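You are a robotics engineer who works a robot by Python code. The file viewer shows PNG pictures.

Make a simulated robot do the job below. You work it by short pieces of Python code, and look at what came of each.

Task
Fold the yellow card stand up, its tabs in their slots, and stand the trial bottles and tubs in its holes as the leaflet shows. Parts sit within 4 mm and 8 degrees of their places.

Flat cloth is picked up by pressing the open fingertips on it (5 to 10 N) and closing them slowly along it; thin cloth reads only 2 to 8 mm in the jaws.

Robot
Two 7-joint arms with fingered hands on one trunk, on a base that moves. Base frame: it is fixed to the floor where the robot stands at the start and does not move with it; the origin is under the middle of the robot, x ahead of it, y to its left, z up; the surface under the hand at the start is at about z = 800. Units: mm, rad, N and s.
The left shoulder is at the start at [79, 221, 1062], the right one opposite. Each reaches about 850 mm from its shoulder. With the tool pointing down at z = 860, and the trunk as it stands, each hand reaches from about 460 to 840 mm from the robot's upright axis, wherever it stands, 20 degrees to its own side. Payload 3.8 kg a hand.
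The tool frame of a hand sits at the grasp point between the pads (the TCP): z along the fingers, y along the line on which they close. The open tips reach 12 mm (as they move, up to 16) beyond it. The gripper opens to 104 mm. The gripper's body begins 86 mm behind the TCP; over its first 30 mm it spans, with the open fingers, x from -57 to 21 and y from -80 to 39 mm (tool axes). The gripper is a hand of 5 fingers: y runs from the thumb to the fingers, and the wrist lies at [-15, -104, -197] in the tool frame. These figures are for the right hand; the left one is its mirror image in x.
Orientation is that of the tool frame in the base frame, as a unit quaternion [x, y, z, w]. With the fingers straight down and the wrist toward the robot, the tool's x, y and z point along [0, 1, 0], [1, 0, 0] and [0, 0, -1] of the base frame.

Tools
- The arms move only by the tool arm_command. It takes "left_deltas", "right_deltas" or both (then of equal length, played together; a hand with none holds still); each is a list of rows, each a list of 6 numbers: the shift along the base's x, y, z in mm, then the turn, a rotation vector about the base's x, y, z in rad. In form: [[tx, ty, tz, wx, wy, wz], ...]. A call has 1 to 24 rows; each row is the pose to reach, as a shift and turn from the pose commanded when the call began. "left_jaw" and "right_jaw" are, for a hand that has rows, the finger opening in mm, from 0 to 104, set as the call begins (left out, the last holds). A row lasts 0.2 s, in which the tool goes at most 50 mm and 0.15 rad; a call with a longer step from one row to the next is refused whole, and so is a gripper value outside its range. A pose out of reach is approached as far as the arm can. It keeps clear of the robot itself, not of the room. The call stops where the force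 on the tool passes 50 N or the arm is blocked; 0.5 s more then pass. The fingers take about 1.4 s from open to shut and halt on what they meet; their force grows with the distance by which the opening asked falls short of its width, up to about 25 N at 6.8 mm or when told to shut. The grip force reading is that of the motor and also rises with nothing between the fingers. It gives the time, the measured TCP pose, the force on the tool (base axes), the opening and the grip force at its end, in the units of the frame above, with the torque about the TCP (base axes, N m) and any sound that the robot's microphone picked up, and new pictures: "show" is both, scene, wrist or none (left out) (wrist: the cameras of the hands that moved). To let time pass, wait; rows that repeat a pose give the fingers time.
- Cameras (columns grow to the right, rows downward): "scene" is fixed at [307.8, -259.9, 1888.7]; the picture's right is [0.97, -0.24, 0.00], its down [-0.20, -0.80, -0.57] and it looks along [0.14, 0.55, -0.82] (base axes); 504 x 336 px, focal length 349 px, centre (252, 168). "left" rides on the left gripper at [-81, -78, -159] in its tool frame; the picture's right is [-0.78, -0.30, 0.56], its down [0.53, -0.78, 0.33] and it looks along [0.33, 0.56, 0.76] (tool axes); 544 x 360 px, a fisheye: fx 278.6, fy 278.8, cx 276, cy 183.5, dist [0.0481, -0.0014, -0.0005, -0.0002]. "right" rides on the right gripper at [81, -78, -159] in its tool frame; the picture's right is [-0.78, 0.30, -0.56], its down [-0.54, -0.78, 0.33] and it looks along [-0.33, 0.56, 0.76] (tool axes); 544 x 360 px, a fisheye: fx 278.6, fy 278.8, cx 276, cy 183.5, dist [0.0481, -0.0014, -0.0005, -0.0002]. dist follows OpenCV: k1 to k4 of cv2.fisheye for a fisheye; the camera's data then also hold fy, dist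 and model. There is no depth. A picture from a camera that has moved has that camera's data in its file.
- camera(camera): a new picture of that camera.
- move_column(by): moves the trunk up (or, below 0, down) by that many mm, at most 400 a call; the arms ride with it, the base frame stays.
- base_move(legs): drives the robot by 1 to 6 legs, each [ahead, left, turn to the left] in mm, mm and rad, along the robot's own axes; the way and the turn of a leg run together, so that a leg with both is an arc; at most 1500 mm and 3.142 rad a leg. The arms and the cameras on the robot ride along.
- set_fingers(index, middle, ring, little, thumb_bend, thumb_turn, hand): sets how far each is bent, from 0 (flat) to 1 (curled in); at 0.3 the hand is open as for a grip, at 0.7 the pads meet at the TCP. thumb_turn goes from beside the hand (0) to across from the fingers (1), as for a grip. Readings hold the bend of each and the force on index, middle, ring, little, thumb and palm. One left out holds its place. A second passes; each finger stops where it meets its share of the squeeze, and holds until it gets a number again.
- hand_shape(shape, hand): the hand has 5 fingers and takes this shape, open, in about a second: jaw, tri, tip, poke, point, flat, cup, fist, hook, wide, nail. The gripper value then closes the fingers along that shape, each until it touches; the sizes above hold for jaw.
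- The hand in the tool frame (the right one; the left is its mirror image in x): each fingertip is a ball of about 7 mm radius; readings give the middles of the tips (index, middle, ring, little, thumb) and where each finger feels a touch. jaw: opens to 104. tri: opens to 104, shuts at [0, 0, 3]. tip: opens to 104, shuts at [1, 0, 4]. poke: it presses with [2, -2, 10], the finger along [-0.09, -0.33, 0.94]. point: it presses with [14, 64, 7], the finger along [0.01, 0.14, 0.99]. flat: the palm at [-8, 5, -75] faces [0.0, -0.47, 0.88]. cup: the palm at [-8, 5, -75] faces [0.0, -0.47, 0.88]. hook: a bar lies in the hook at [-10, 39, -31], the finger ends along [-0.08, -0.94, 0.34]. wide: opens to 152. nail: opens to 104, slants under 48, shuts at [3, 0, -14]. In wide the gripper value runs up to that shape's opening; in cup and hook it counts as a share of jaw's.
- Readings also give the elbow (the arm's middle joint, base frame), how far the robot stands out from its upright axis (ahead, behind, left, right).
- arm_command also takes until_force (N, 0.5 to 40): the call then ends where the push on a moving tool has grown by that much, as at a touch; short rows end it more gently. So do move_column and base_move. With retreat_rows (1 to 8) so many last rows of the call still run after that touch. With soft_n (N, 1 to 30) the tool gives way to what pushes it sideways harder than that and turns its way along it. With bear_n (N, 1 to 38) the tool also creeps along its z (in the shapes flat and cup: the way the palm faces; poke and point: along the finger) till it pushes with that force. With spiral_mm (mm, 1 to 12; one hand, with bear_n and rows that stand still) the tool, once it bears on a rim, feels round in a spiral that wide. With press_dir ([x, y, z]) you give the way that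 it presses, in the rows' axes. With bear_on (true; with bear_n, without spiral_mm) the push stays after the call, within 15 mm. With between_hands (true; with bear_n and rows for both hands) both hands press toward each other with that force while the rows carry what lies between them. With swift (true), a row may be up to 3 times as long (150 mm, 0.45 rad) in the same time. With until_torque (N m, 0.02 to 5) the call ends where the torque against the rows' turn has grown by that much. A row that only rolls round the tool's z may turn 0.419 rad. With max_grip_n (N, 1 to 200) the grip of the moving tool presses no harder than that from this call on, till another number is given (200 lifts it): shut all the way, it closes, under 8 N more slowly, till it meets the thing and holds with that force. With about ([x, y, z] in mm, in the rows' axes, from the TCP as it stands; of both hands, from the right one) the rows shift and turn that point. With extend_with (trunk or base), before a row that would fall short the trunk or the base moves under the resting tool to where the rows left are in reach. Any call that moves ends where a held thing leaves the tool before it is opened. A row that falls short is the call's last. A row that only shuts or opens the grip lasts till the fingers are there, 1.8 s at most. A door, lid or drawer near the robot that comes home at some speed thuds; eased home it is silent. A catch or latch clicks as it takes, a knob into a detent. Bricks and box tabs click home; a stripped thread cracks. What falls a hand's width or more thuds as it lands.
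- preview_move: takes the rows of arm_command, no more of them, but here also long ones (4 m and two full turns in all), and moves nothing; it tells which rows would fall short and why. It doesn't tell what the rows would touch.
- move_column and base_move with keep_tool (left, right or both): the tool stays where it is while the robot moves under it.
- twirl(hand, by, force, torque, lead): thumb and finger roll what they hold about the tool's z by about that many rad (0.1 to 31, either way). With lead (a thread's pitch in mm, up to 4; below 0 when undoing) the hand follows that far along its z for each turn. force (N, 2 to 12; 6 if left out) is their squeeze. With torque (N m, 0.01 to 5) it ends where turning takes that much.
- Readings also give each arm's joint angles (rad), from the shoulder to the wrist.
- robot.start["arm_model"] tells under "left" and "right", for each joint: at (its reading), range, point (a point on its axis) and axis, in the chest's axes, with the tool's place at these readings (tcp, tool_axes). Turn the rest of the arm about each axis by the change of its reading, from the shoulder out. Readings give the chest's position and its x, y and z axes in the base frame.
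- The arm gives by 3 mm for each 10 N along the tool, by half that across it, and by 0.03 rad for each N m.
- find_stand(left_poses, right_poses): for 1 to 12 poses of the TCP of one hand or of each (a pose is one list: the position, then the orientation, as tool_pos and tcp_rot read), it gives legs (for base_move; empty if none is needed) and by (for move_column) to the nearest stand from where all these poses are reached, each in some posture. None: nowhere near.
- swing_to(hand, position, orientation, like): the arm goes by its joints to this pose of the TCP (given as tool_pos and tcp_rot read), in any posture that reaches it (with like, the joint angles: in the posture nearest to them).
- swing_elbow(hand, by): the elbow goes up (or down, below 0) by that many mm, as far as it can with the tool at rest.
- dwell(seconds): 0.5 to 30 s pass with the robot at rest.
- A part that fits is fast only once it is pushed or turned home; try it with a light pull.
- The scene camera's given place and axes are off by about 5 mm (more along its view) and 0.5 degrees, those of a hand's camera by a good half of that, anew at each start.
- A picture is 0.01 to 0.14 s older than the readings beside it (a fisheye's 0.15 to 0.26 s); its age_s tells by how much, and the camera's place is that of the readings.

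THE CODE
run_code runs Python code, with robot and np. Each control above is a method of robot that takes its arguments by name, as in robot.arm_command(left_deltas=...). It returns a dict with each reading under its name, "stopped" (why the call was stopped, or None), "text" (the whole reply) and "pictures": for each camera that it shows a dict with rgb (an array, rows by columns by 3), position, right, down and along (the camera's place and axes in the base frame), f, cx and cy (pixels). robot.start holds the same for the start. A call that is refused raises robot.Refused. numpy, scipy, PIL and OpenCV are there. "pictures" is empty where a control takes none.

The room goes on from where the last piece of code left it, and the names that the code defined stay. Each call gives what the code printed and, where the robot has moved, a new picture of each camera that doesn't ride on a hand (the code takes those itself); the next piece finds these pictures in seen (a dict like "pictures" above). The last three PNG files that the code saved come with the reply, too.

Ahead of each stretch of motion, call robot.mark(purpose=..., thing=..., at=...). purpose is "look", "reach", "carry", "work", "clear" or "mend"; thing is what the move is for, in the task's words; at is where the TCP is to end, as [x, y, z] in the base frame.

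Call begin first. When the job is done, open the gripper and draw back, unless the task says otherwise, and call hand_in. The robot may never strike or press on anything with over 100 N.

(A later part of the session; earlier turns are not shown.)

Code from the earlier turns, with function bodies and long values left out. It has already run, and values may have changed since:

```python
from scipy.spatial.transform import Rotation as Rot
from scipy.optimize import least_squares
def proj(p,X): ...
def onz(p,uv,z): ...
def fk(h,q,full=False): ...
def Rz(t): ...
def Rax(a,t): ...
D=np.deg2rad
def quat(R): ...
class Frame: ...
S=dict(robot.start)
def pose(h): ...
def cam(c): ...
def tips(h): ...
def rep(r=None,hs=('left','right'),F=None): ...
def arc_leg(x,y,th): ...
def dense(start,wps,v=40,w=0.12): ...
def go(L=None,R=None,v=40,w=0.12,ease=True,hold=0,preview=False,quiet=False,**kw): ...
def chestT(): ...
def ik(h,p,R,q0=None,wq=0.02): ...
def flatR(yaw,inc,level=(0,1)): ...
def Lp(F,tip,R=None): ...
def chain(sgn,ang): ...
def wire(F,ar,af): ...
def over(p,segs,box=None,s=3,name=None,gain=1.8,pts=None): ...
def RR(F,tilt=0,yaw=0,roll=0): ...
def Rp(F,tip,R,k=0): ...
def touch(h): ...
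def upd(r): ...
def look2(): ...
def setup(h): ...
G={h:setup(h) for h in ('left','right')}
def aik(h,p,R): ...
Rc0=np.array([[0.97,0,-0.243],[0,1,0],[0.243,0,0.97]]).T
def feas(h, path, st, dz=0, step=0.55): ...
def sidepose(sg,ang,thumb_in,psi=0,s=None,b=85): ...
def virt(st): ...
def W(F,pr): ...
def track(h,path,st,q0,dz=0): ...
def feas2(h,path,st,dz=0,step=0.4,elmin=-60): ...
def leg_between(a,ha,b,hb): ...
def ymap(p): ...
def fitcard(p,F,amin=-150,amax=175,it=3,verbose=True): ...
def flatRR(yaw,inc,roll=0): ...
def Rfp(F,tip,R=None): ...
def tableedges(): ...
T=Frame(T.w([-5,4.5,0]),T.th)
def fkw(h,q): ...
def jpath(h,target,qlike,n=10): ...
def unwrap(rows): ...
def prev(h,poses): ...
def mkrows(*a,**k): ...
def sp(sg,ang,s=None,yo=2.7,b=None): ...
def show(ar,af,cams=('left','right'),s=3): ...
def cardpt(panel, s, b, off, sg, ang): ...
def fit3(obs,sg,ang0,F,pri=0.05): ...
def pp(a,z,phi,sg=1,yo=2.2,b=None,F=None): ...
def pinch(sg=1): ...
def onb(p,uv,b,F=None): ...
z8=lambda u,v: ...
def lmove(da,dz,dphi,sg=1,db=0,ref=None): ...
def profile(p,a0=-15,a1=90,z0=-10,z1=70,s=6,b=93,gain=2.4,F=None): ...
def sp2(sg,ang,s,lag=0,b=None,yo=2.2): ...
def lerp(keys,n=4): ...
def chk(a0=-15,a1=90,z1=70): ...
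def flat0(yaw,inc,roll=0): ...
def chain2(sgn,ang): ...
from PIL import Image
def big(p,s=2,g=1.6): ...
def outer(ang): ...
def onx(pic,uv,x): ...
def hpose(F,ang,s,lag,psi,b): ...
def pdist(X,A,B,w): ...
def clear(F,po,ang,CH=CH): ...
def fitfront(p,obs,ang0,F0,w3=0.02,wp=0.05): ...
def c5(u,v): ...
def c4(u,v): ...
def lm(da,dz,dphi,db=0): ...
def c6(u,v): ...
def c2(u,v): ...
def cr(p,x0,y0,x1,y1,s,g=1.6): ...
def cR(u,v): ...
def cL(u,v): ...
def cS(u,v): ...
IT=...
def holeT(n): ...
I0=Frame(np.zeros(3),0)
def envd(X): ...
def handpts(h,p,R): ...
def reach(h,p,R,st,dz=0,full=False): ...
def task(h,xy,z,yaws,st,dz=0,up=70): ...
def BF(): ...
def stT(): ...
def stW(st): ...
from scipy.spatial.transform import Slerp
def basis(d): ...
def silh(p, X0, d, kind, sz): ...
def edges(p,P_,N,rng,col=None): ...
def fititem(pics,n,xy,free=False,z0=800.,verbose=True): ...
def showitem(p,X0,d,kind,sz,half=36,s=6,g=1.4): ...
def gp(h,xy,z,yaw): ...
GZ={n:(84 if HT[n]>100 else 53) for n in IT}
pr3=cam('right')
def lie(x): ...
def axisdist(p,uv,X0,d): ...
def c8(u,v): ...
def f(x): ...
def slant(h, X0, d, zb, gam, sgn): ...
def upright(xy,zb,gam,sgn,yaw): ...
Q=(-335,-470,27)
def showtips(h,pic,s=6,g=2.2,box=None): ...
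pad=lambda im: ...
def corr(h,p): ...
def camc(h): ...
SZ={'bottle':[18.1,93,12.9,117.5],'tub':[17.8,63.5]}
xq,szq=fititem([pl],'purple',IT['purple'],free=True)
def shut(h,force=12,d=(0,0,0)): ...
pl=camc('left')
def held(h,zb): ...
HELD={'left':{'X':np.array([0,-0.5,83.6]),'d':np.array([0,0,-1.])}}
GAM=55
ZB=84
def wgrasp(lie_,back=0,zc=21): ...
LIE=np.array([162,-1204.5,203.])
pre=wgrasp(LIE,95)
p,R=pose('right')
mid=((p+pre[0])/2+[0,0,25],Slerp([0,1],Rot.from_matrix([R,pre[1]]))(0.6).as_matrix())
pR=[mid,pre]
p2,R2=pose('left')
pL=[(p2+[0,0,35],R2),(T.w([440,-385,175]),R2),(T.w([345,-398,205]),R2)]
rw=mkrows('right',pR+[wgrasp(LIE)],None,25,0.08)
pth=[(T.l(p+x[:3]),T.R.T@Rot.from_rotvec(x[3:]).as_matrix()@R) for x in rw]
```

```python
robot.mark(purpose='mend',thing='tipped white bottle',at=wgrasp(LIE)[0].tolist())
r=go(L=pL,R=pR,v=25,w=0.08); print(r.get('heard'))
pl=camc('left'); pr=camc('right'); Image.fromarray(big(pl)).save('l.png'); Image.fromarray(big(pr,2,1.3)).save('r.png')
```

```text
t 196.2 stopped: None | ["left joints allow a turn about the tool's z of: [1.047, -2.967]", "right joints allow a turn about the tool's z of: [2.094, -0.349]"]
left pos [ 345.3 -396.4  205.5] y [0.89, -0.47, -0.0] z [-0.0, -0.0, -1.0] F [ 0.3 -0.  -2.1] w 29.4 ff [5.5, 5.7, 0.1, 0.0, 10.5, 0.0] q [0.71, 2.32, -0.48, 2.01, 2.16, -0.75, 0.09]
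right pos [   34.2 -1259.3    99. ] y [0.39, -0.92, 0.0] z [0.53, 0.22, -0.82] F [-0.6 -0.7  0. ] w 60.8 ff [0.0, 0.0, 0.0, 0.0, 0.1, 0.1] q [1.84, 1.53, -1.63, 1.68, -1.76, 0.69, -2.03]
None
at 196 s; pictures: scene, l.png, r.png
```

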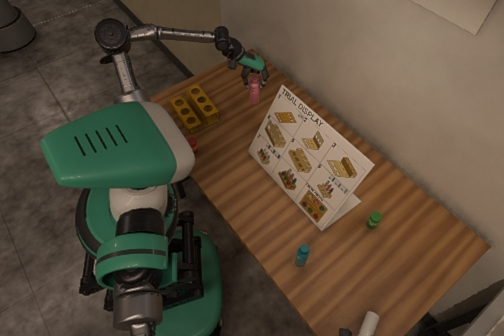

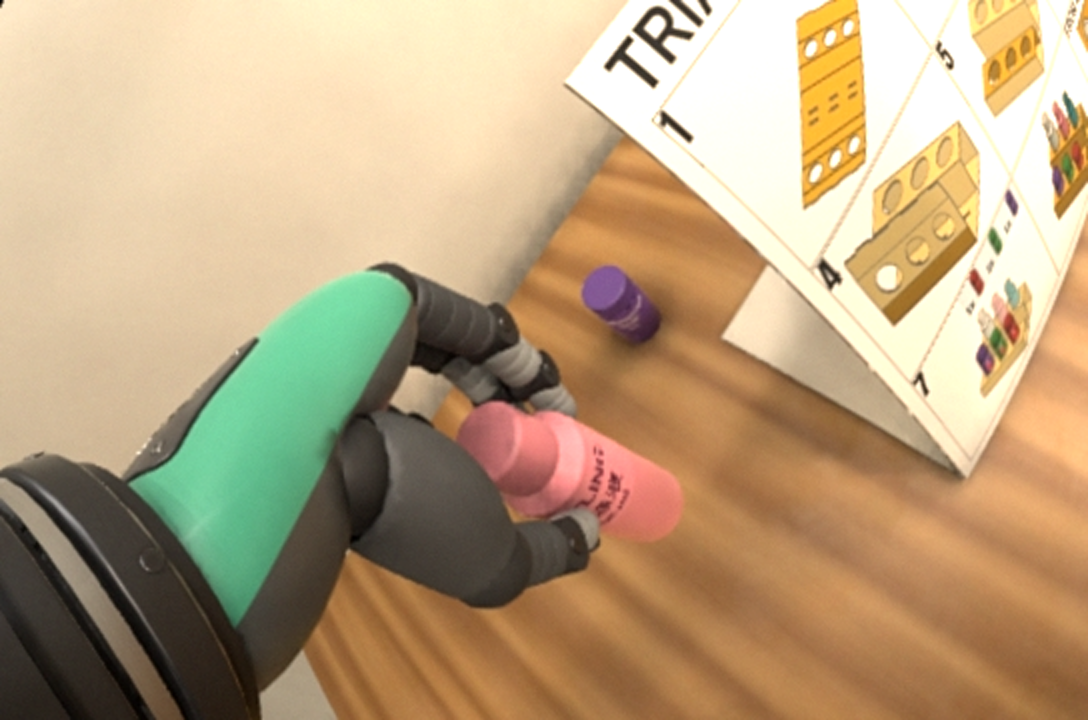

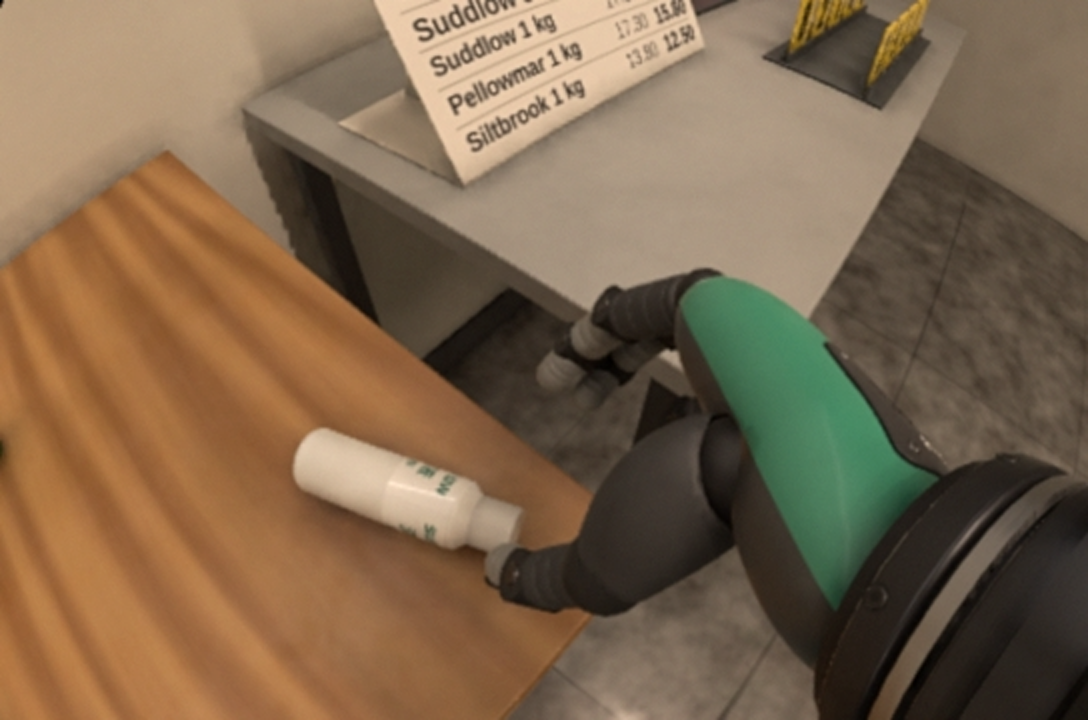

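```python
def basis(d):
    d=np.array(d,float); d/=np.linalg.norm(d); e1=np.cross(d,[0,1,0.] if abs(d[1])<.9 else [1.,0,0]); e1/=np.linalg.norm(e1); return e1,np.cross(d,e1),d
def fitpose(pics,fn,x0,kind,sz,rngs=(8,5,3,2.5),pri=None,mask=None):
    x=np.array(x0,float)
    for rng in rngs:
        E=[edges(p,*silh(p,*fn(x),kind,sz),rng) for p in pics]
        if mask is not None: E=[(e[0],e[1],e[2]&mask) for e in E]
        def res(y):
            o=np.concatenate([((proj(p,silh(p,*fn(y),kind,sz)[0])-e[0])*e[1]).sum(1)[e[2]] for p,e in zip(pics,E)])
            return o if pri is None else np.r_[o,(y-np.array(x0))*pri]
        so=least_squares(res,x,loss='cauchy',f_scale=.6); x=so.x
    print('fit',x.round(2),'n',len(so.fun),'med %.2f'%np.median(abs(so.fun))); return x
def lie(x): return T.w([x[0],x[1],18.]),T.R@np.array([np.cos(D(x[2])),np.sin(D(x[2])),0])
A_=T.l(onz(pr,np.array([311,456])/2,818)); B_=T.l(onz(pr,np.array([514,531])/2,818)); print(A_,B_,np.linalg.norm(A_-B_))
x=fitpose([pr],lie,[A_[0],A_[1],np.rad2deg(np.arctan2(*(B_-A_)[[1,0]]))%360],'bottle',SZ['bottle'])
x2=fitpose([pr,corr('right',pr3)],lie,x,'bottle',SZ['bottle'])
Image.fromarray(np.hstack([showitem(pr,*lie(x),'bottle',SZ['bottle'],70,4,1.2),showitem(corr('right',pr3),*lie(x),'bottle',SZ['bottle'],70,4,1.2)])).save('c1.png')
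print([T.l(onz(pr,np.array(u)/2,800)).round(0) for u in ((380,325),(588,490),(588,618),(505,718))])
```

```text
[  155.7 -1208.8    18. ] [   47.5 -1251.6    18. ] 116.31790956275694
fit [  154.2 -1208.8   201.3] n 34 med 0.43
fit [  154.7 -1209.4   200.9] n 45 med 0.59
[array([  211., -1300.,     0.]), array([   38., -1298.,     0.]), array([   -5., -1245.,     0.]), array([   -6., -1183.,     0.])]
at 196 s; pictures: c1.png
```

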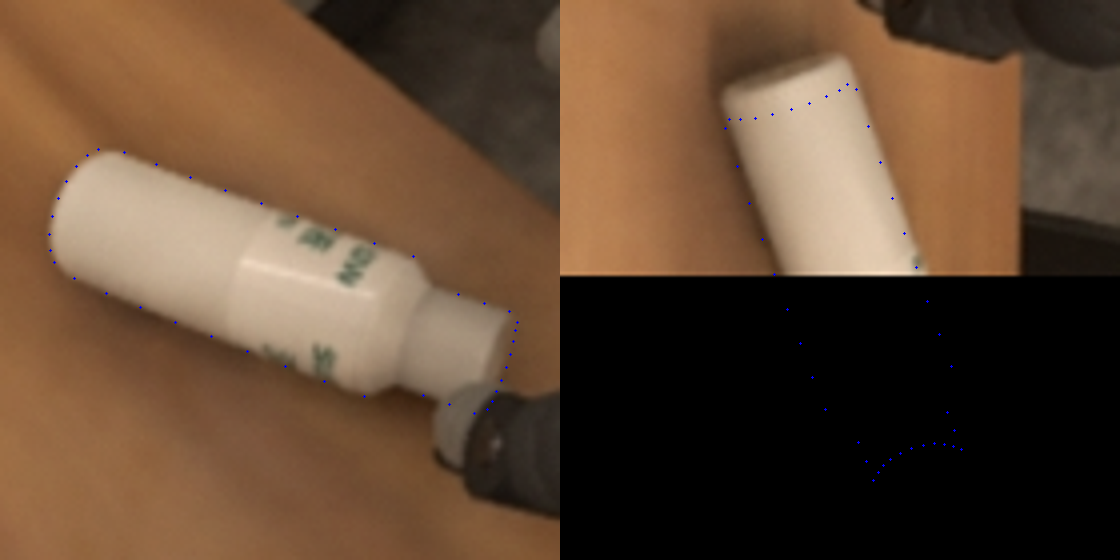

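```python
LIE=np.array([155.5,-1208.4,201.3])
pR=[wgrasp(LIE,60),wgrasp(LIE,0,21)]
r=go(R=pR,v=10,w=0.05,until_force=4)
pr=camc('right'); Image.fromarray(big(pr,2,1.3)).save('r.png'); print(T.l(tips('right')).round(1).tolist()); x=fitpose([pr],lie,LIE,'bottle',SZ['bottle'])
Image.fromarray(showitem(pr,*lie(x),'bottle',SZ['bottle'],90,5,1.4)).save('c1.png')
```

```text
t 200.3 stopped: None | ["right joints allow a turn about the tool's z of: [2.094, -0.175]"]
right pos [   77.7 -1238.7    20.1] y [0.36, -0.93, -0.0] z [0.53, 0.21, -0.82] F [-0.9  0.2 -0.5] w 60.8 ff [0.1, 0.0, 0.0, 0.1, 0.0, 0.0] q [1.7, 1.39, -1.69, 1.64, -2.04, 0.55, -1.72]
[[99.9, -1271.4, 22.3], [87.0, -1275.9, 11.9], [27.3, -1251.3, 50.3], [14.3, -1254.5, 49.2], [65.3, -1202.3, 18.4]]
fit [  154.3 -1206.2   201.3] n 28 med 0.65
at 200 s; pictures: scene, r.png, c1.png
```

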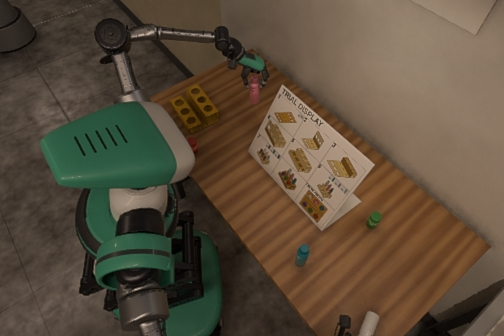

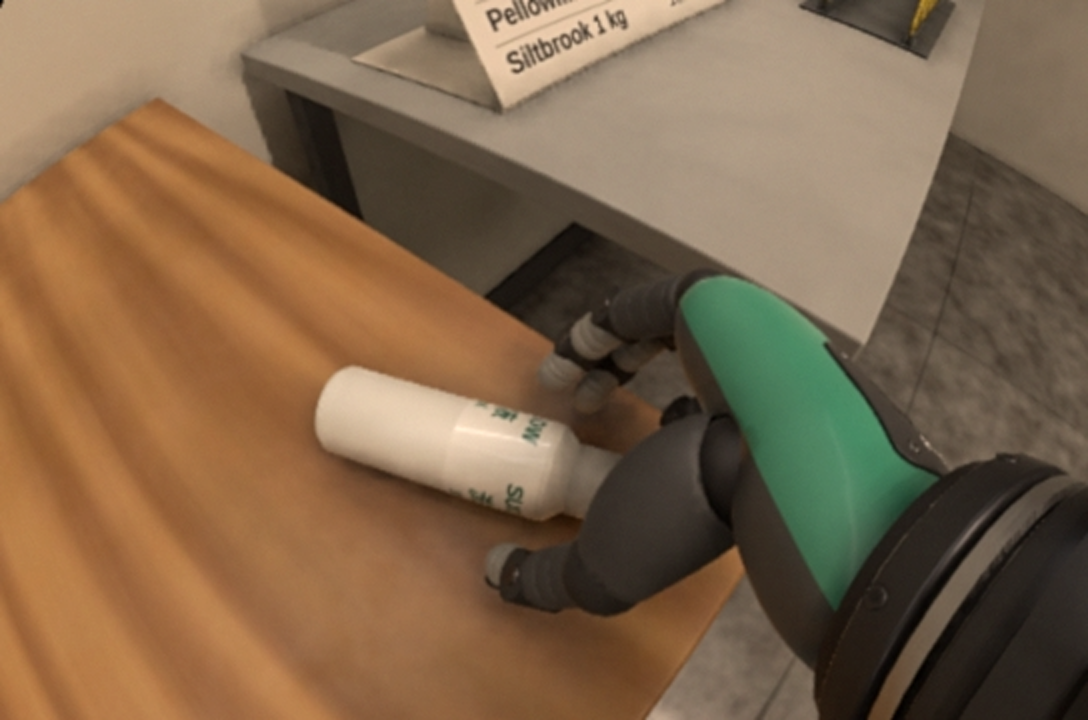

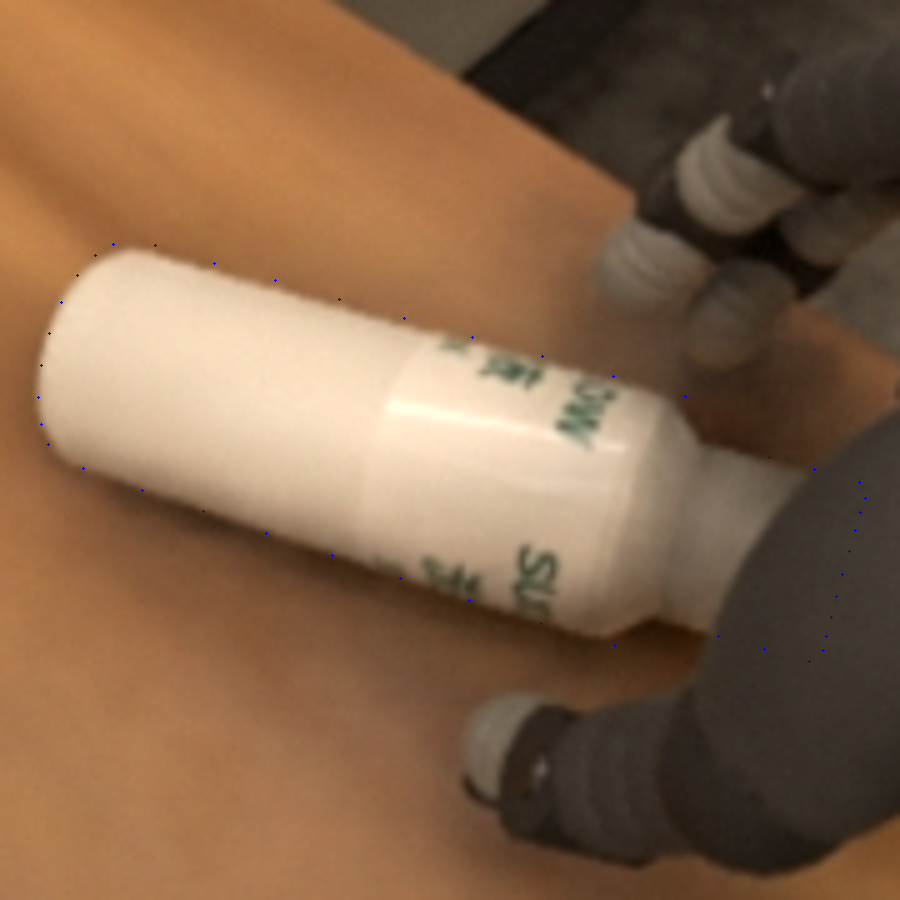

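```python
def shut(h,force=12,d=(0,0,0),n=6):
    r=upd(robot.arm_command(**{h+'_deltas':[[*map(float,d),0,0,0]]*n,h+'_jaw':0},max_grip_n=force)); rep(r,hs=(h,)); print(np.round(S[h+'_fingertips'],1).tolist(),S.get(h+'_touch'),r.get('heard')); return r
X0,d=lie(LIE)
r=shut('right',16,-3*d+[0,0,-0.7],n=6)
pr=camc('right'); x=fitpose([pr],lie,LIE,'bottle',[17.6,90,12.7,117.5])
Image.fromarray(showitem(pr,*lie(x),'bottle',[17.6,90,12.7,117.5],90,5,1.4)).save('c1.png')
```

```text
t 202.0 stopped: None | ["right joints allow a turn about the tool's z of: [2.094, -0.175]"]
right pos [   79.9 -1237.     20.7] y [0.36, -0.93, 0.0] z [0.54, 0.21, -0.82] F [0.5 0.2 0.2] w 30.5 ff [2.9, 2.0, 0.1, 0.0, 4.9, 0.0] q [1.69, 1.38, -1.69, 1.64, -2.05, 0.54, -1.71]
[[7.7, 20.9, 3.7], [-9.7, 21.4, 3.8], [-25.0, -7.0, -56.1], [-36.3, -7.6, -61.7], [1.2, -25.3, 2.8]] [[7.9, 16.7, 5.1], [-7.6, 16.1, 2.6], None, None, [-0.8, -20.5, 3.2]] None
fit [  152.2 -1206.3   201.2] n 23 med 0.25
at 202 s; pictures: scene, c1.png
```

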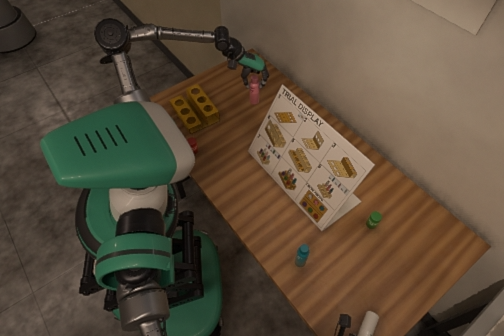

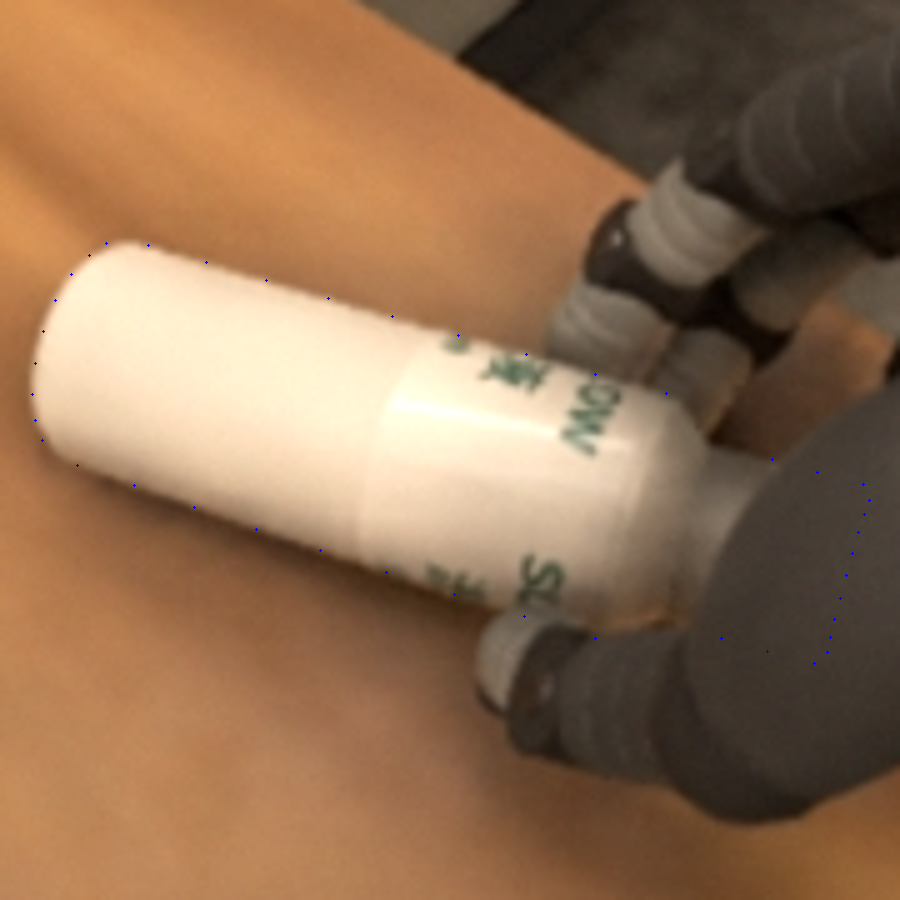

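```python
p,R=pose('right'); X0,d=lie([153,-1206.8,201.2])
HELD['right']={'X':R.T@(X0-p),'d':R.T@d}; print(HELD['right'])
def allsol(h,p,R,st):
    Rb=Rz(D(st[2]))@Rc0; o=np.array([st[0],st[1],272])+Rz(D(st[2]))@[42,0,0]; g=G[h]
    r=aik(h,Rb.T@(p-o),Rb.T@R)
    if r is None: return None
    Q_,el=r; m=np.minimum(Q_-g['lo'],g['hi']-Q_).min(1); return Q_,el@Rb.T+o,m
for yaw in (-30,-10,10,30,50):
    Q_,el,m=allsol('right',*upright(holeT('white'),82,55,-1,yaw),Q)
    for br in (0,1):
        k=np.arange(60)+60*br; k=k[m[k]>0.15]
        if len(k): 
            print(yaw,'branch',br,' '.join('z%d %s'%(el[i,2],Q_[i].round(1).tolist()) for i in k[[0,len(k)//2,-1]]))
print(S['right_joint angles'])
```

```text
{'X': array([63.1, -1.5, 47.7]), 'd': array([-0.8, -0. , -0.6])}
-30 branch 0 z385 [2.3, -0.2, -2.3, 1.4, 1.1, -1.1, 0.9] z209 [1.6, 0.1, -1.5, 1.4, 0.3, -1.6, 0.4] z71 [1.0, -0.2, -0.8, 1.4, -0.6, -1.5, -0.2]
-30 branch 1 z385 [2.3, -0.2, -2.3, 1.4, -2.0, 1.1, -2.2] z317 [2.0, -0.0, -2.0, 1.4, -2.4, 1.4, -2.4] z246 [1.8, 0.1, -1.7, 1.4, -2.7, 1.6, -2.6]
-10 branch 0 z413 [2.4, -0.1, -2.4, 1.7, 0.8, -0.9, 1.0] z187 [1.5, 0.3, -1.4, 1.7, 0.3, -1.3, 0.2] z33 [0.8, -0.2, -0.6, 1.7, -0.4, -1.3, -0.6]
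-10 branch 1 z413 [2.4, -0.1, -2.4, 1.7, -2.3, 0.9, -2.1] z353 [2.2, 0.1, -2.1, 1.7, -2.5, 1.1, -2.4] z273 [1.9, 0.3, -1.8, 1.7, -2.7, 1.2, -2.7]
10 branch 0 z400 [2.4, 0.2, -2.4, 1.8, 0.4, -0.6, 0.9] z147 [1.3, 0.4, -1.2, 1.8, 0.4, -1.0, -0.2] z18 [0.7, -0.2, -0.4, 1.8, -0.0, -1.2, -1.2]
10 branch 1 z400 [2.4, 0.2, -2.4, 1.8, -2.7, 0.6, -2.2] z346 [2.2, 0.4, -2.1, 1.8, -2.7, 0.7, -2.6] z304 [2.0, 0.4, -1.9, 1.8, -2.7, 0.8, -2.8]
30 branch 0 z387 [2.4, 0.4, -2.4, 1.8, -0.1, -0.3, 1.1] z134 [1.3, 0.5, -1.1, 1.8, 0.8, -0.8, -0.8] z21 [0.7, -0.2, -0.2, 1.8, 0.4, -1.3, -1.6]
30 branch 1 z243 [1.8, 0.6, -1.7, 1.8, -2.3, 0.5, 2.8] z80 [1.0, 0.4, -0.8, 1.8, -2.4, 0.9, 2.1] z20 [0.7, -0.1, -0.3, 1.8, -2.7, 1.2, 1.6]
50 branch 0 z309 [2.1, 0.6, -2.0, 1.6, 2.7, -0.2, -2.1] z112 [1.2, 0.5, -0.8, 1.6, 1.4, -0.9, -1.6] z40 [0.8, -0.2, -0.1, 1.6, 0.7, -1.5, -2.0]
50 branch 1 z363 [2.3, 0.4, -2.4, 1.6, 0.6, 0.3, 0.1] z129 [1.2, 0.5, -0.9, 1.6, -1.7, 0.8, 1.6] z40 [0.8, -0.2, -0.1, 1.6, -2.4, 1.5, 1.2]
[1.693, 1.379, -1.686, 1.641, -2.047, 0.543, -1.707]
at 202 s; pictures: none, as the robot has not moved
```

```python
B=BF()
def upr(h,F,xyz,yaw,gam=55):
    # pose with the held bottle's base centre at xyz (frame F), upright
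    _,R_=upright([0,0],0,gam,-1,yaw); R_=F.R@R_
    dd=R_@HELD[h]['d']; ax=np.cross(dd,[0,0,1.]); R_=Rot.from_rotvec(ax/max(np.linalg.norm(ax),1e-9)*np.arcsin(np.linalg.norm(ax))).as_matrix()@R_
    return F.w(xyz)-R_@HELD[h]['X'],R_
p,R=pose('right')
Rl=Rax(R[:,1],D(20))@R; print('axis after tilt',T.R.T@Rl@HELD['right']['d'])
if (Rl@HELD['right']['d'])[2]<0: Rl=Rax(R[:,1],D(-20))@R
lift=[(p+[0,0,30],R),(p+T.R@[-10,25,190],Rl)]
q_l,e1,e2,_=ik('right',*lift[-1]); print(q_l.round(2),e1,e2)
car=upr('right',B,[505,-40,165],-22)
q_c,e1,e2,pts=ik('right',*car,q0=[1.7,0.5,-1.5,1.9,0.4,-1.2,0.2]); print(q_c.round(2),e1,e2,T.l(pts[3]))
for t in np.linspace(0,1,9):
    pq,Rq=fkw('right',q_l+(q_c-q_l)*t); print(T.l(pq).round(0),'base',T.l(pq+Rq@HELD['right']['X']).round(0),'axis',(T.R.T@Rq@HELD['right']['d']).round(2))
r=go(R=lift,v=30,w=0.08,preview=True)
```

```text
axis after tilt [-0.9 -0.3 -0.3]
[ 2.1  1.2 -1.5  1.6 -1.9  1.4 -2. ] 0.011572533496587148 0.006511711932040735
[ 1.9  0.7 -1.3  2.3  0.8 -1.4  0.1] 0.01328188152392697 0.0033674233359018172 [ -192.  -1059.7   290.9]
[   70. -1212.   211.] base [  138. -1184.   181.] axis [-0.9 -0.3  0.3]
[  166. -1073.   255.] base [  232. -1031.   268.] axis [-0.8 -0.5 -0.2]
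[ 205. -949.  336.] base [ 258. -919.  386.] axis [-0.7 -0.3 -0.6]
[ 208. -876.  424.] base [ 255. -880.  488.] axis [-0.6  0.1 -0.8]
[ 208. -861.  484.] base [ 258. -900.  531.] axis [-0.6  0.5 -0.6]
[ 218. -875.  488.] base [ 274. -930.  496.] axis [-0.7  0.7 -0.1]
[ 228. -884.  434.] base [ 279. -932.  397.] axis [-0.7  0.6  0.5]
[ 212. -871.  341.] base [ 243. -897.  272.] axis [-0.4  0.3  0.9]
[ 152. -844.  244.] base [ 153. -847.  165.] axis [-0.  0.  1.]
8 every row is in reach
right fingertips at the last pose, as now bent (base frame): [[639.0, -182.0, 1009.0], [628.0, -193.0, 1004.0], [586.0, -195.0, 1058.0], [577.0, -203.0, 1061.0], [602.0, -155.0, 1008.0]]
at 202 s; pictures: scene
```

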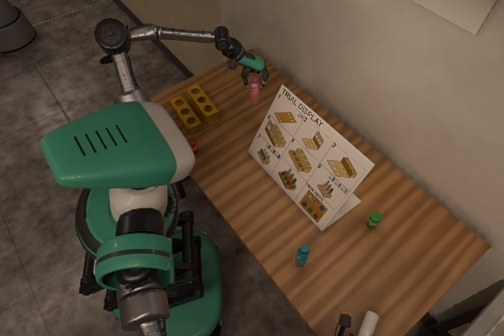

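```python
def margin(h,q): g=G[h]; return float(np.minimum(q-g['lo'],g['hi']-q).min())
Rl=Rax(R[:,1],D(-20))@R
if (Rl@HELD['right']['d'])[2]<0: Rl=Rax(R[:,1],D(20))@R
lift=[(p+[0,0,30],R),(p+T.R@[-10,35,190],Rl)]
q_l,e1,e2,_=ik('right',*lift[-1]); print(q_l.round(2))
for yw in (-42,-32):
  car=upr('right',B,[520,-40,150],yw)
  for q0 in ([2.4,0.3,-2.2,2.1,-2.2,1.1,-2.1],[2.6,0.1,-2.3,2.1,-2.1,1.0,-1.9]):
    q_c,e1,e2,pts=ik('right',*car,q0=q0); print(yw,q_c.round(2),'m %.2f'%margin('right',q_c),round(e1,1),T.l(pts[3]))
car=upr('right',B,[520,-40,150],-40)
q_c,e1,e2,pts=ik('right',*car,q0=[2.4,0.3,-2.2,2.1,-2.2,1.1,-2.1])
for t in np.linspace(0,1,7):
    pq,Rq=fkw('right',q_l+(q_c-q_l)*t); print(T.l(pq).round(0),'base',T.l(pq+Rq@HELD['right']['X']).round(0),'axis',(T.R.T@Rq@HELD['right']['d']).round(2))
# straight rows, tracked
rw=mkrows('right',lift+[car],None,40,0.12); pth=[(T.l(p+x[:3]),T.R.T@Rot.from_rotvec(x[3:]).as_matrix()@R) for x in rw]
print(np.c_[track('right',pth,stT(),S['right_joint angles']),[x[0]+x[1]@HELD['right']['X'] for x in pth]].round(2)[::2],len(rw))
# at Q
FQ=Frame(*stW(Q)); cq=(FQ.w(B.l(car[0])),FQ.R@B.R.T@car[1]); pth=[]
for t in np.linspace(0,1,5):
    e=upr('right',T,[*holeT('white'),70],-13); pth.append((T.l(cq[0]+(e[0]-cq[0])*t),T.R.T@e[1]))
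e=upr('right',T,[*holeT('white'),2],-13); pth.append((T.l(e[0]),T.R.T@e[1]))
print(track('right',pth,Q,q_c).round(2))
```

```text
[ 2.1  1.2 -1.5  1.7 -1.9  1.4 -1.9]
-42 [ 2.7  0.4 -2.1  2.2 -2.   1.2 -2.4] m 0.24 0.0 [-194.2 -957.1  476.9]
-42 [ 2.9  0.3 -2.2  2.2 -1.9  1.  -2.3] m 0.03 0.0 [-212.5 -908.8  514.5]
-32 [ 2.8  0.5 -2.1  2.2 -2.1  1.1 -2.5] m 0.21 0.0 [-220.3 -978.9  471.3]
-32 [ 3.   0.4 -2.3  2.2 -2.1  0.9 -2.4] m 0.01 0.0 [-235.7 -932.3  510.4]
[   70. -1202.   211.] base [  138. -1174.   181.] axis [-0.9 -0.3  0.3]
[  122. -1130.   233.] base [  180. -1090.   195.] axis [-0.8 -0.5  0.5]
[  157. -1056.   249.] base [  201. -1012.   200.] axis [-0.6 -0.6  0.6]
[ 176. -987.  257.] base [ 207. -946.  197.] axis [-0.4 -0.5  0.7]
[ 182. -927.  255.] base [ 200. -896.  185.] axis [-0.2 -0.4  0.9]
[ 177. -881.  245.] base [ 185. -865.  168.] axis [-0.1 -0.2  1. ]
[ 166. -851.  229.] base [ 166. -854.  150.] axis [-0.  0.  1.]
[[    1.7     1.4    -1.7     1.7    -2.      0.6    -1.7  -378.9 -1076.    252.8   153.  -1206.8    30.8]
 [    1.6     1.4    -1.2     1.7    -2.      1.     -1.9  -374.1 -1077.1   251.8   149.5 -1201.    105.3]
 [    1.6     1.2    -0.9     1.7    -2.      1.4    -2.   -337.9 -1083.5   251.9   140.4 -1181.9   174.2]
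 [    1.6     1.2    -0.9     1.8    -2.1     1.5    -2.1  -325.6 -1084.7   255.    133.9 -1157.5   178.8]
 [    1.6     1.2    -0.9     1.9    -2.2     1.5    -2.2  -322.  -1084.6   246.7   128.5 -1127.2   174.2]
 [    1.5     1.1    -0.8     2.     -2.3     1.6    -2.4  -311.9 -1084.2   235.9   124.8 -1093.9   168.8]
 [    1.4     1.1    -0.7     2.1    -2.4     1.6    -2.5  -292.9 -1082.5   222.8   123.6 -1057.9   163.4]
 [    1.4     0.9    -0.7     2.2    -2.5     1.7    -2.6  -263.4 -1077.2   207.8   125.3 -1019.3   158.4]
 [    1.6     0.9    -1.      2.2    -2.4     1.7    -2.7  -246.4 -1078.6   240.    130.6  -977.9   154.3]
 [    1.8     0.8    -1.2     2.3    -2.4     1.7    -2.7  -215.7 -1071.    276.    140.   -933.6   151.4]
 [    2.      0.7    -1.4     2.2    -2.4     1.6    -2.7  -175.9 -1049.8   315.8   154.1  -886.    150. ]
 [    2.1     0.6    -1.5     2.2    -2.4     1.6    -2.8  -148.  -1028.6   335.6   165.5  -854.4   150. ]] 23
[[   2.7    0.4   -2.     2.2   -2.1    1.2   -2.4   40.6 -633.7  474.1]
 [   2.7    0.3   -2.1    2.1   -2.1    1.1   -2.4   47.4 -602.   465.4]
 [   2.6    0.2   -2.1    1.9   -2.2    1.1   -2.4   53.1 -571.5  452.3]
 [   2.5    0.2   -2.1    1.8   -2.2    1.1   -2.4   57.1 -542.1  435.6]
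 [   2.4    0.1   -2.2    1.6   -2.2    1.    -2.4   58.9 -513.8  415.3]
 [   2.3    0.    -2.2    1.6   -2.4    1.    -2.3   67.2 -493.7  383. ]]
at 202 s; pictures: none, as the robot has not moved
```

```python
def best1(h,poses,st,zr=(230,380),br=1):
    out=[]
    for p_,R_ in poses:
        a=allsol(h,p_,R_,st)
        if a is None: return (-9,)
        Q_,el,m=a; sgn=(Q_[:,5]>0.2) if br==1 else (Q_[:,5]<-0.2)
        m=np.minimum(m,1.2*np.minimum(Q_[:,3]-.3,2.51-Q_[:,3])); ok=sgn&(el[:,2]>zr[0])&(el[:,2]<zr[1])&(Q_[:,0]>0)
        Wp=p_+R_@G[h]['wt']; X=el[:,None]+(Wp-el)[:,None]*np.linspace(0,1,6)[None,:,None]; cl=(envd(X)-50).min(1); Hp,r_=handpts(h,p_,R_); ch=(envd(Hp)-r_)[:7].min()
        sc=np.where(ok,np.minimum(m,np.minimum(cl,1.5*ch)/100),-9); i=sc.argmax(); out.append((round(float(sc[i]),2),int(el[i,2]),int(ch),int(cl[i])))
    return min(out)
def inT(po): return T.l(po[0]),T.R.T@po[1]
print('white place')
for st in ((-335,-470,27),(-335,-350,20),(-380,-470,35),(-340,-250,10),(-380,-300,25)):
    print(st,[(y,best1('right',[inT(upr('right',T,[*holeT('white'),z],y)) for z in (2,70)],st)[:2]) for y in (-60,-45,-30,-15,0)])
print('teal/green place')
for st in ((-335,-470,27),(-335,-350,20),(-380,-470,35),(-340,-250,10),(-380,-300,25)):
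    print(st,[(y,best1('right',[(np.r_[holeT(n),z],RR(I0,0,y)) for n,z in (('teal',85),('teal',150),('green',55),('green',100))],st)[:2]) for y in (-30,-15,0,15,30)])
print('teal pick')
for st in ((-265,-520,-32),(-300,-520,-35),(-330,-560,-30),(-265,-450,-32)):
    print(st,[(y,best1('right',[(np.r_[IT['teal'],z],RR(I0,0,y)) for z in (84,170)],st)[:2]) for y in (-90,-70,-50,-35,-20)])
print('green pick')
for st in ((-260,-650,-18),(-260,-750,-10),(-260,-850,0),(-260,-950,10),(-260,-1000,20)):
    print(st,[(y,best1('right',[(np.r_[IT['green'],z],RR(I0,0,y)) for z in (53,130)],st)) for y in (0,15,30,45)])
print('green pick by left')
for st in ((-260,-1000,-30),(-260,-1100,-20),(-260,-1200,-10),(-260,-900,-40)):
    print(st,[(y,best1('left',[(np.r_[IT['green'],z],RR(I0,0,y)) for z in (53,130)],st,zr=(230,460),br=0)) for y in (0,15,30)])
```

```text
white place
(-335, -470, 27) [(-60, (0.02, 232)), (-45, (0.26, 257)), (-30, (0.4, 300)), (-15, (0.42, 361)), (0, (0.32, 378))]
(-335, -350, 20) [(-60, (0.27, 326)), (-45, (0.41, 344)), (-30, (0.47, 359)), (-15, (0.32, 370)), (0, (0.15, 358))]
(-380, -470, 35) [(-60, (0.28, 254)), (-45, (0.44, 295)), (-30, (0.49, 327)), (-15, (0.38, 341)), (0, (0.27, 371))]
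(-340, -250, 10) [(-60, (0.32, 374)), (-45, (0.44, 367)), (-30, (0.38, 369)), (-15, (0.21, 379)), (0, (0.13, 292))]
(-380, -300, 25) [(-60, (0.33, 379)), (-45, (0.45, 375)), (-30, (0.37, 356)), (-15, (0.22, 367)), (0, (0.13, 278))]
teal/green place
(-335, -470, 27) [(-30, (0.21, 372)), (-15, (0.35, 365)), (0, (0.44, 363)), (15, (0.62, 367)), (30, (0.65, 323))]
(-335, -350, 20) [(-30, (0.2, 364)), (-15, (0.32, 361)), (0, (0.47, 366)), (15, (0.43, 377)), (30, (0.4, 358))]
(-380, -470, 35) [(-30, (0.21, 364)), (-15, (0.35, 369)), (0, (0.49, 364)), (15, (0.59, 347)), (30, (0.64, 310))]
(-340, -250, 10) [(-30, (0.26, 362)), (-15, (0.41, 367)), (0, (0.37, 379)), (15, (0.32, 360)), (30, (0.31, 365))]
(-380, -300, 25) [(-30, (0.24, 357)), (-15, (0.41, 361)), (0, (0.38, 366)), (15, (0.33, 371)), (30, (0.31, 352))]
teal pick
(-265, -520, -32) [(-90, (0.12, 359)), (-70, (0.33, 363)), (-50, (0.42, 337)), (-35, (0.41, 342)), (-20, (0.43, 321))]
(-300, -520, -35) [(-90, (0.2, 372)), (-70, (0.41, 378)), (-50, (0.59, 361)), (-35, (0.58, 332)), (-20, (0.6, 312))]
(-330, -560, -30) [(-90, (0.15, 371)), (-70, (0.35, 377)), (-50, (0.51, 360)), (-35, (0.56, 332)), (-20, (0.56, 336))]
(-265, -450, -32) [(-90, (0.25, 365)), (-70, (0.49, 371)), (-50, (0.56, 320)), (-35, (0.56, 299)), (-20, (0.44, 339))]
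green pick
(-260, -650, -18) [(0, (0.21, 320, 50, 108)), (15, (0.08, 370, 62, 122)), (30, (0.45, 337, 59, 134)), (45, (0.4, 327, 57, 142))]
(-260, -750, -10) [(0, (0.22, 363, 14, 83)), (15, (0.17, 308, 62, 122)), (30, (0.1, 374, 59, 134)), (45, (0.47, 352, 57, 142))]
(-260, -850, 0) [(0, (0.22, 376, 14, 83)), (15, (0.52, 352, 62, 122)), (30, (0.1, 312, 59, 134)), (45, (0.15, 368, 57, 142))]
(-260, -950, 10) [(0, (0.22, 361, 14, 83)), (15, (0.55, 299, 36, 100)), (30, (0.41, 356, 59, 134)), (45, (-0.01, 293, 57, 142))]
(-260, -1000, 20) [(0, (0.22, 349, 14, 83)), (15, (0.55, 306, 36, 100)), (30, (0.54, 319, 59, 134)), (45, (0.15, 322, 57, 142))]
green pick by left
(-260, -1000, -30) [(0, (0.42, 240, 27, 54)), (15, (0.42, 343, 27, 97)), (30, (0.38, 362, 25, 102))]
(-260, -1100, -20) [(0, (0.42, 241, 27, 61)), (15, (0.42, 296, 27, 102)), (30, (0.39, 340, 25, 110))]
(-260, -1200, -10) [(0, (0.42, 243, 27, 61)), (15, (0.42, 250, 27, 107)), (30, (0.39, 294, 25, 118))]
(-260, -900, -40) [(0, (0.42, 240, 27, 45)), (15, (0.4, 342, 27, 88)), (30, (0.31, 361, 25, 94))]
at 202 s; pictures: none, as the robot has not moved
```

```python
Q=(-365,-470,33)
car=upr('right',B,[560,-70,150],-68)
lift=[(p+[0,0,30],R),(p+T.R@[0,40,175],Slerp([0,1],Rot.from_matrix([R,car[1]]))(0.3).as_matrix())]
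mid=((lift[1][0]+car[0])/2+[0,0,30],Slerp([0,1],Rot.from_matrix([R,car[1]]))(0.68).as_matrix())
pR=lift+[mid,car]
rw=mkrows('right',pR,None,32,0.11); pth=[(T.l(p+x[:3]),T.R.T@Rot.from_rotvec(x[3:]).as_matrix()@R) for x in rw]
np.set_printoptions(linewidth=200)
print(np.c_[track('right',pth,stT(),S['right_joint angles']),[x[0]+x[1]@HELD['right']['X'] for x in pth]].round(2),len(rw))
r=go(R=pR,v=32,w=0.11,preview=True)
for n,ys in (('pink',(-40,-25,-10,5)),('purple',(-40,-25,-10,5)),('red',(-40,-25,-10,5))):
    print(n,[(y,best1('left',[(np.r_[holeT(n),z],RR(I0,0,y)) for z in (GZ[n]+2,GZ[n]+70)],Q,zr=(230,460),br=0)[:2]) for y in ys])
```

```text
[[    1.7     1.4    -1.7     1.7    -2.      0.6    -1.7  -378.7 -1076.    251.9   153.  -1206.8    28.9]
 [    2.      1.4    -1.9     1.7    -2.      0.6    -1.8  -380.3 -1075.8   266.2   152.4 -1205.5    55.9]
 [    2.3     1.4    -2.1     1.7    -1.9     0.7    -1.9  -379.5 -1075.2   283.4   149.7 -1198.7    82.9]
 [    2.5     1.4    -2.2     1.8    -1.9     0.8    -1.9  -378.2 -1073.8   300.2   146.2 -1189.    110.5]
 [    2.6     1.3    -2.3     1.8    -1.9     0.9    -2.   -375.3 -1072.2   314.6   142.5 -1177.5   135. ]
 [    2.6     1.3    -2.3     1.8    -1.9     1.     -2.1  -370.4 -1071.3   325.    139.5 -1165.5   152.7]
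 [    2.6     1.3    -2.2     1.8    -1.9     1.1    -2.1  -363.3 -1071.7   330.1   137.6 -1153.7   160.8]
 [    2.5     1.2    -2.1     1.9    -2.      1.1    -2.2  -352.5 -1073.2   332.1   138.3 -1137.5   165.9]
 [    2.6     1.2    -2.2     1.9    -2.      1.2    -2.2  -340.8 -1068.3   354.8   141.2 -1116.8   170.1]
 [    2.7     1.1    -2.2     1.9    -2.      1.2    -2.2  -325.1 -1062.3   375.    145.6 -1093.3   173.2]
 [    2.7     1.     -2.2     1.9    -2.      1.2    -2.2  -306.  -1054.9   393.    150.6 -1068.3   174.8]
 [    2.7     0.9    -2.2     1.9    -2.      1.3    -2.2  -284.7 -1045.4   409.    155.6 -1043.6   174.5]
 [    2.7     0.8    -2.1     2.     -2.      1.3    -2.2  -262.8 -1033.6   423.6   159.8 -1020.6   172.1]
 [    2.7     0.7    -2.1     1.9    -1.9     1.4    -2.2  -240.4 -1018.6   437.2   163.7  -998.6   168.7]
 [    2.7     0.6    -2.1     1.9    -1.9     1.4    -2.2  -217.1  -999.9   449.8   168.   -976.2   165.3]
 [    2.7     0.5    -2.1     1.9    -1.9     1.4    -2.2  -193.6  -977.    461.    172.8  -953.4   161.7]
 [    2.7     0.3    -2.1     1.9    -1.9     1.4    -2.3  -170.8  -949.7   470.1   178.   -930.1   157.2]
 [    2.6     0.2    -2.1     1.9    -1.9     1.5    -2.3  -145.6  -936.5   461.7   183.2  -908.4   152.2]
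 [    2.6     0.2    -2.1     1.8    -1.9     1.5    -2.3  -136.6  -930.8   458.3   185.2  -900.4   150. ]] 19
19 every row is in reach
right fingertips at the last pose, as now bent (base frame): [[623.0, 169.0, 1020.0], [626.0, 159.0, 1034.0], [588.0, 191.0, 1082.0], [588.0, 189.0, 1094.0], [580.0, 153.0, 1027.0]]
pink [(-40, (0.51, 316)), (-25, (0.57, 317)), (-10, (0.59, 317)), (5, (0.57, 316))]
purple [(-40, (0.88, 296)), (-25, (0.92, 296)), (-10, (0.94, 243)), (5, (0.88, 240))]
red [(-40, (0.77, 307)), (-25, (0.79, 306)), (-10, (0.77, 304)), (5, (0.73, 250))]
at 202 s; pictures: scene
```

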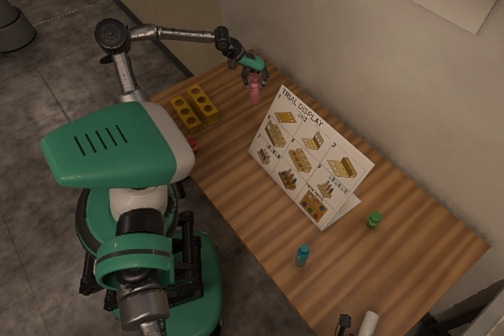

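```python
rw=mkrows('right',[(p+[0,0,8],R),lift[0],lift[1]],None,26,0.09).tolist()
robot.mark(purpose='carry',thing='white bottle',at=upr('right',T,[*holeT('white'),2.5],-35)[0].tolist())
r=upd(robot.arm_command(right_deltas=[[0]*6]*2+rw,right_jaw=0,max_grip_n=20)); rep(r); print(r.get('heard'),np.round(S['right_fingertips'],1).tolist(),S.get('right_touch'))
pr=camc('right')
def heldw(h):
    p,R=pose(h); return p+R@HELD[h]['X'],R@HELD[h]['d']
SZ={'bottle':[17.8,90,12.8,117.5],'tub':[17.8,64]}
Image.fromarray(showitem(pr,*heldw('right'),'bottle',SZ['bottle'],90,5,1.4)).save('c1.png')
```

```text
t 204.7 stopped: None | ["right joints allow a turn about the tool's z of: [2.443, -0.524]"]
left pos [ 345.4 -396.5  205.5] y [0.89, -0.47, -0.0] z [-0.0, -0.0, -1.0] F [ 1.1 -0.  -1.5] w 29.5 ff [6.2, 5.1, 0.0, 0.1, 11.3, 0.0] q [0.71, 2.32, -0.48, 2.01, 2.16, -0.75, 0.09]
right pos [   79.1 -1195.8   194.9] y [0.61, -0.77, 0.19] z [0.23, -0.05, -0.97] F [ 0.4  0.4 -1.1] w 28.0 ff [9.0, 9.0, 0.0, 0.0, 18.6, 0.0] q [2.05, 1.32, -1.55, 1.8, -2.02, 1.16, -2.17]
None [[8.7, 21.2, 3.5], [-9.4, 20.4, 4.1], [-24.5, -4.0, -65.5], [-37.4, -5.4, -70.8], [0.3, -23.7, 3.5]] [[7.5, 16.5, 5.4], [-8.4, 16.0, 2.9], None, None, [-0.1, -18.4, 2.6]]
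at 205 s; pictures: scene, c1.png
```

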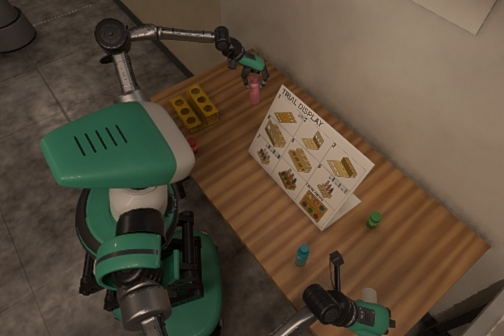

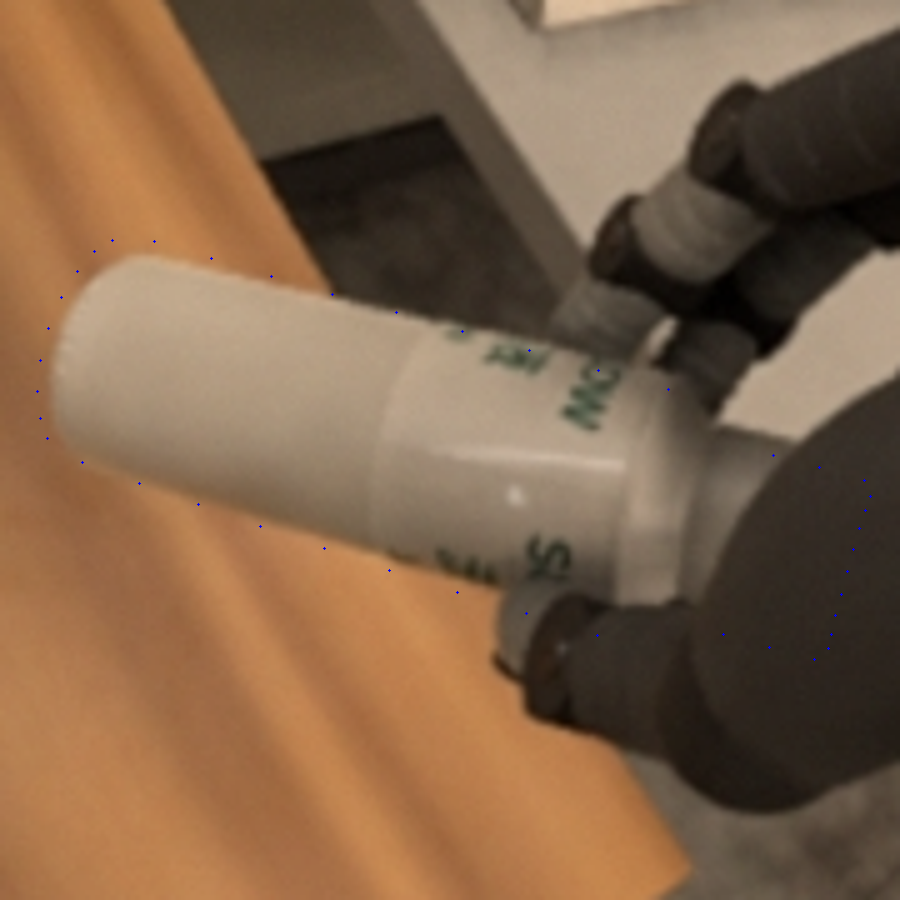

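```python
def fitheld(h,pics,kind,gam0,L0,c0=(0,-0.6,3.2),pri=(0.6,0.3,0.01,0.01,0.4),rngs=(8,5,3,2.5),sz=None):
    p,R=pose(h)
    def loc(x):
        g=D(x[2]); d=np.array([-np.sin(g)*np.cos(D(x[3])),np.sin(D(x[3])),-np.cos(g)*np.cos(D(x[3]))]); c=np.array(c0)+x[0]*np.array([np.cos(g),0,-np.sin(g)])+[0,x[1],0]
        return c-x[4]*d,d
    def fn(x):
        X,d=loc(x); return p+R@X,R@d
    x=fitpose(pics,fn,[0,0,gam0,0,L0],kind,sz or SZ[kind],rngs=rngs,pri=np.array(pri))
    X,d=loc(x); HELD[h]={'X':X,'d':d}; print('base',X.round(1),'axis',np.round(d,3).tolist()); return x
x=fitheld('right',[pr],'bottle',47,77.2)
a=showitem(pr,*heldw('right'),'bottle',SZ['bottle'],90,3.5,1.4)
pl=camc('left'); xl=fitheld('left',[pl],'bottle',0,80.2)
b=showitem(pl,*heldw('left'),'bottle',SZ['bottle'],90,3.5,1.4)
Image.fromarray(np.hstack([a,b])).save('c1.png')
```

```text
fit [-0.4  1.5 46.7 -1.1 80.8] n 29 med 0.24
base [58.6  2.3 58.9] axis [-0.728, -0.018, -0.685]
fit [-0.2 -1.9  0.2  0.5 76.8] n 33 med 0.20
base [ 0.1 -3.1 80. ] axis [-0.004, 0.008, -1.0]
at 205 s; pictures: c1.png
```

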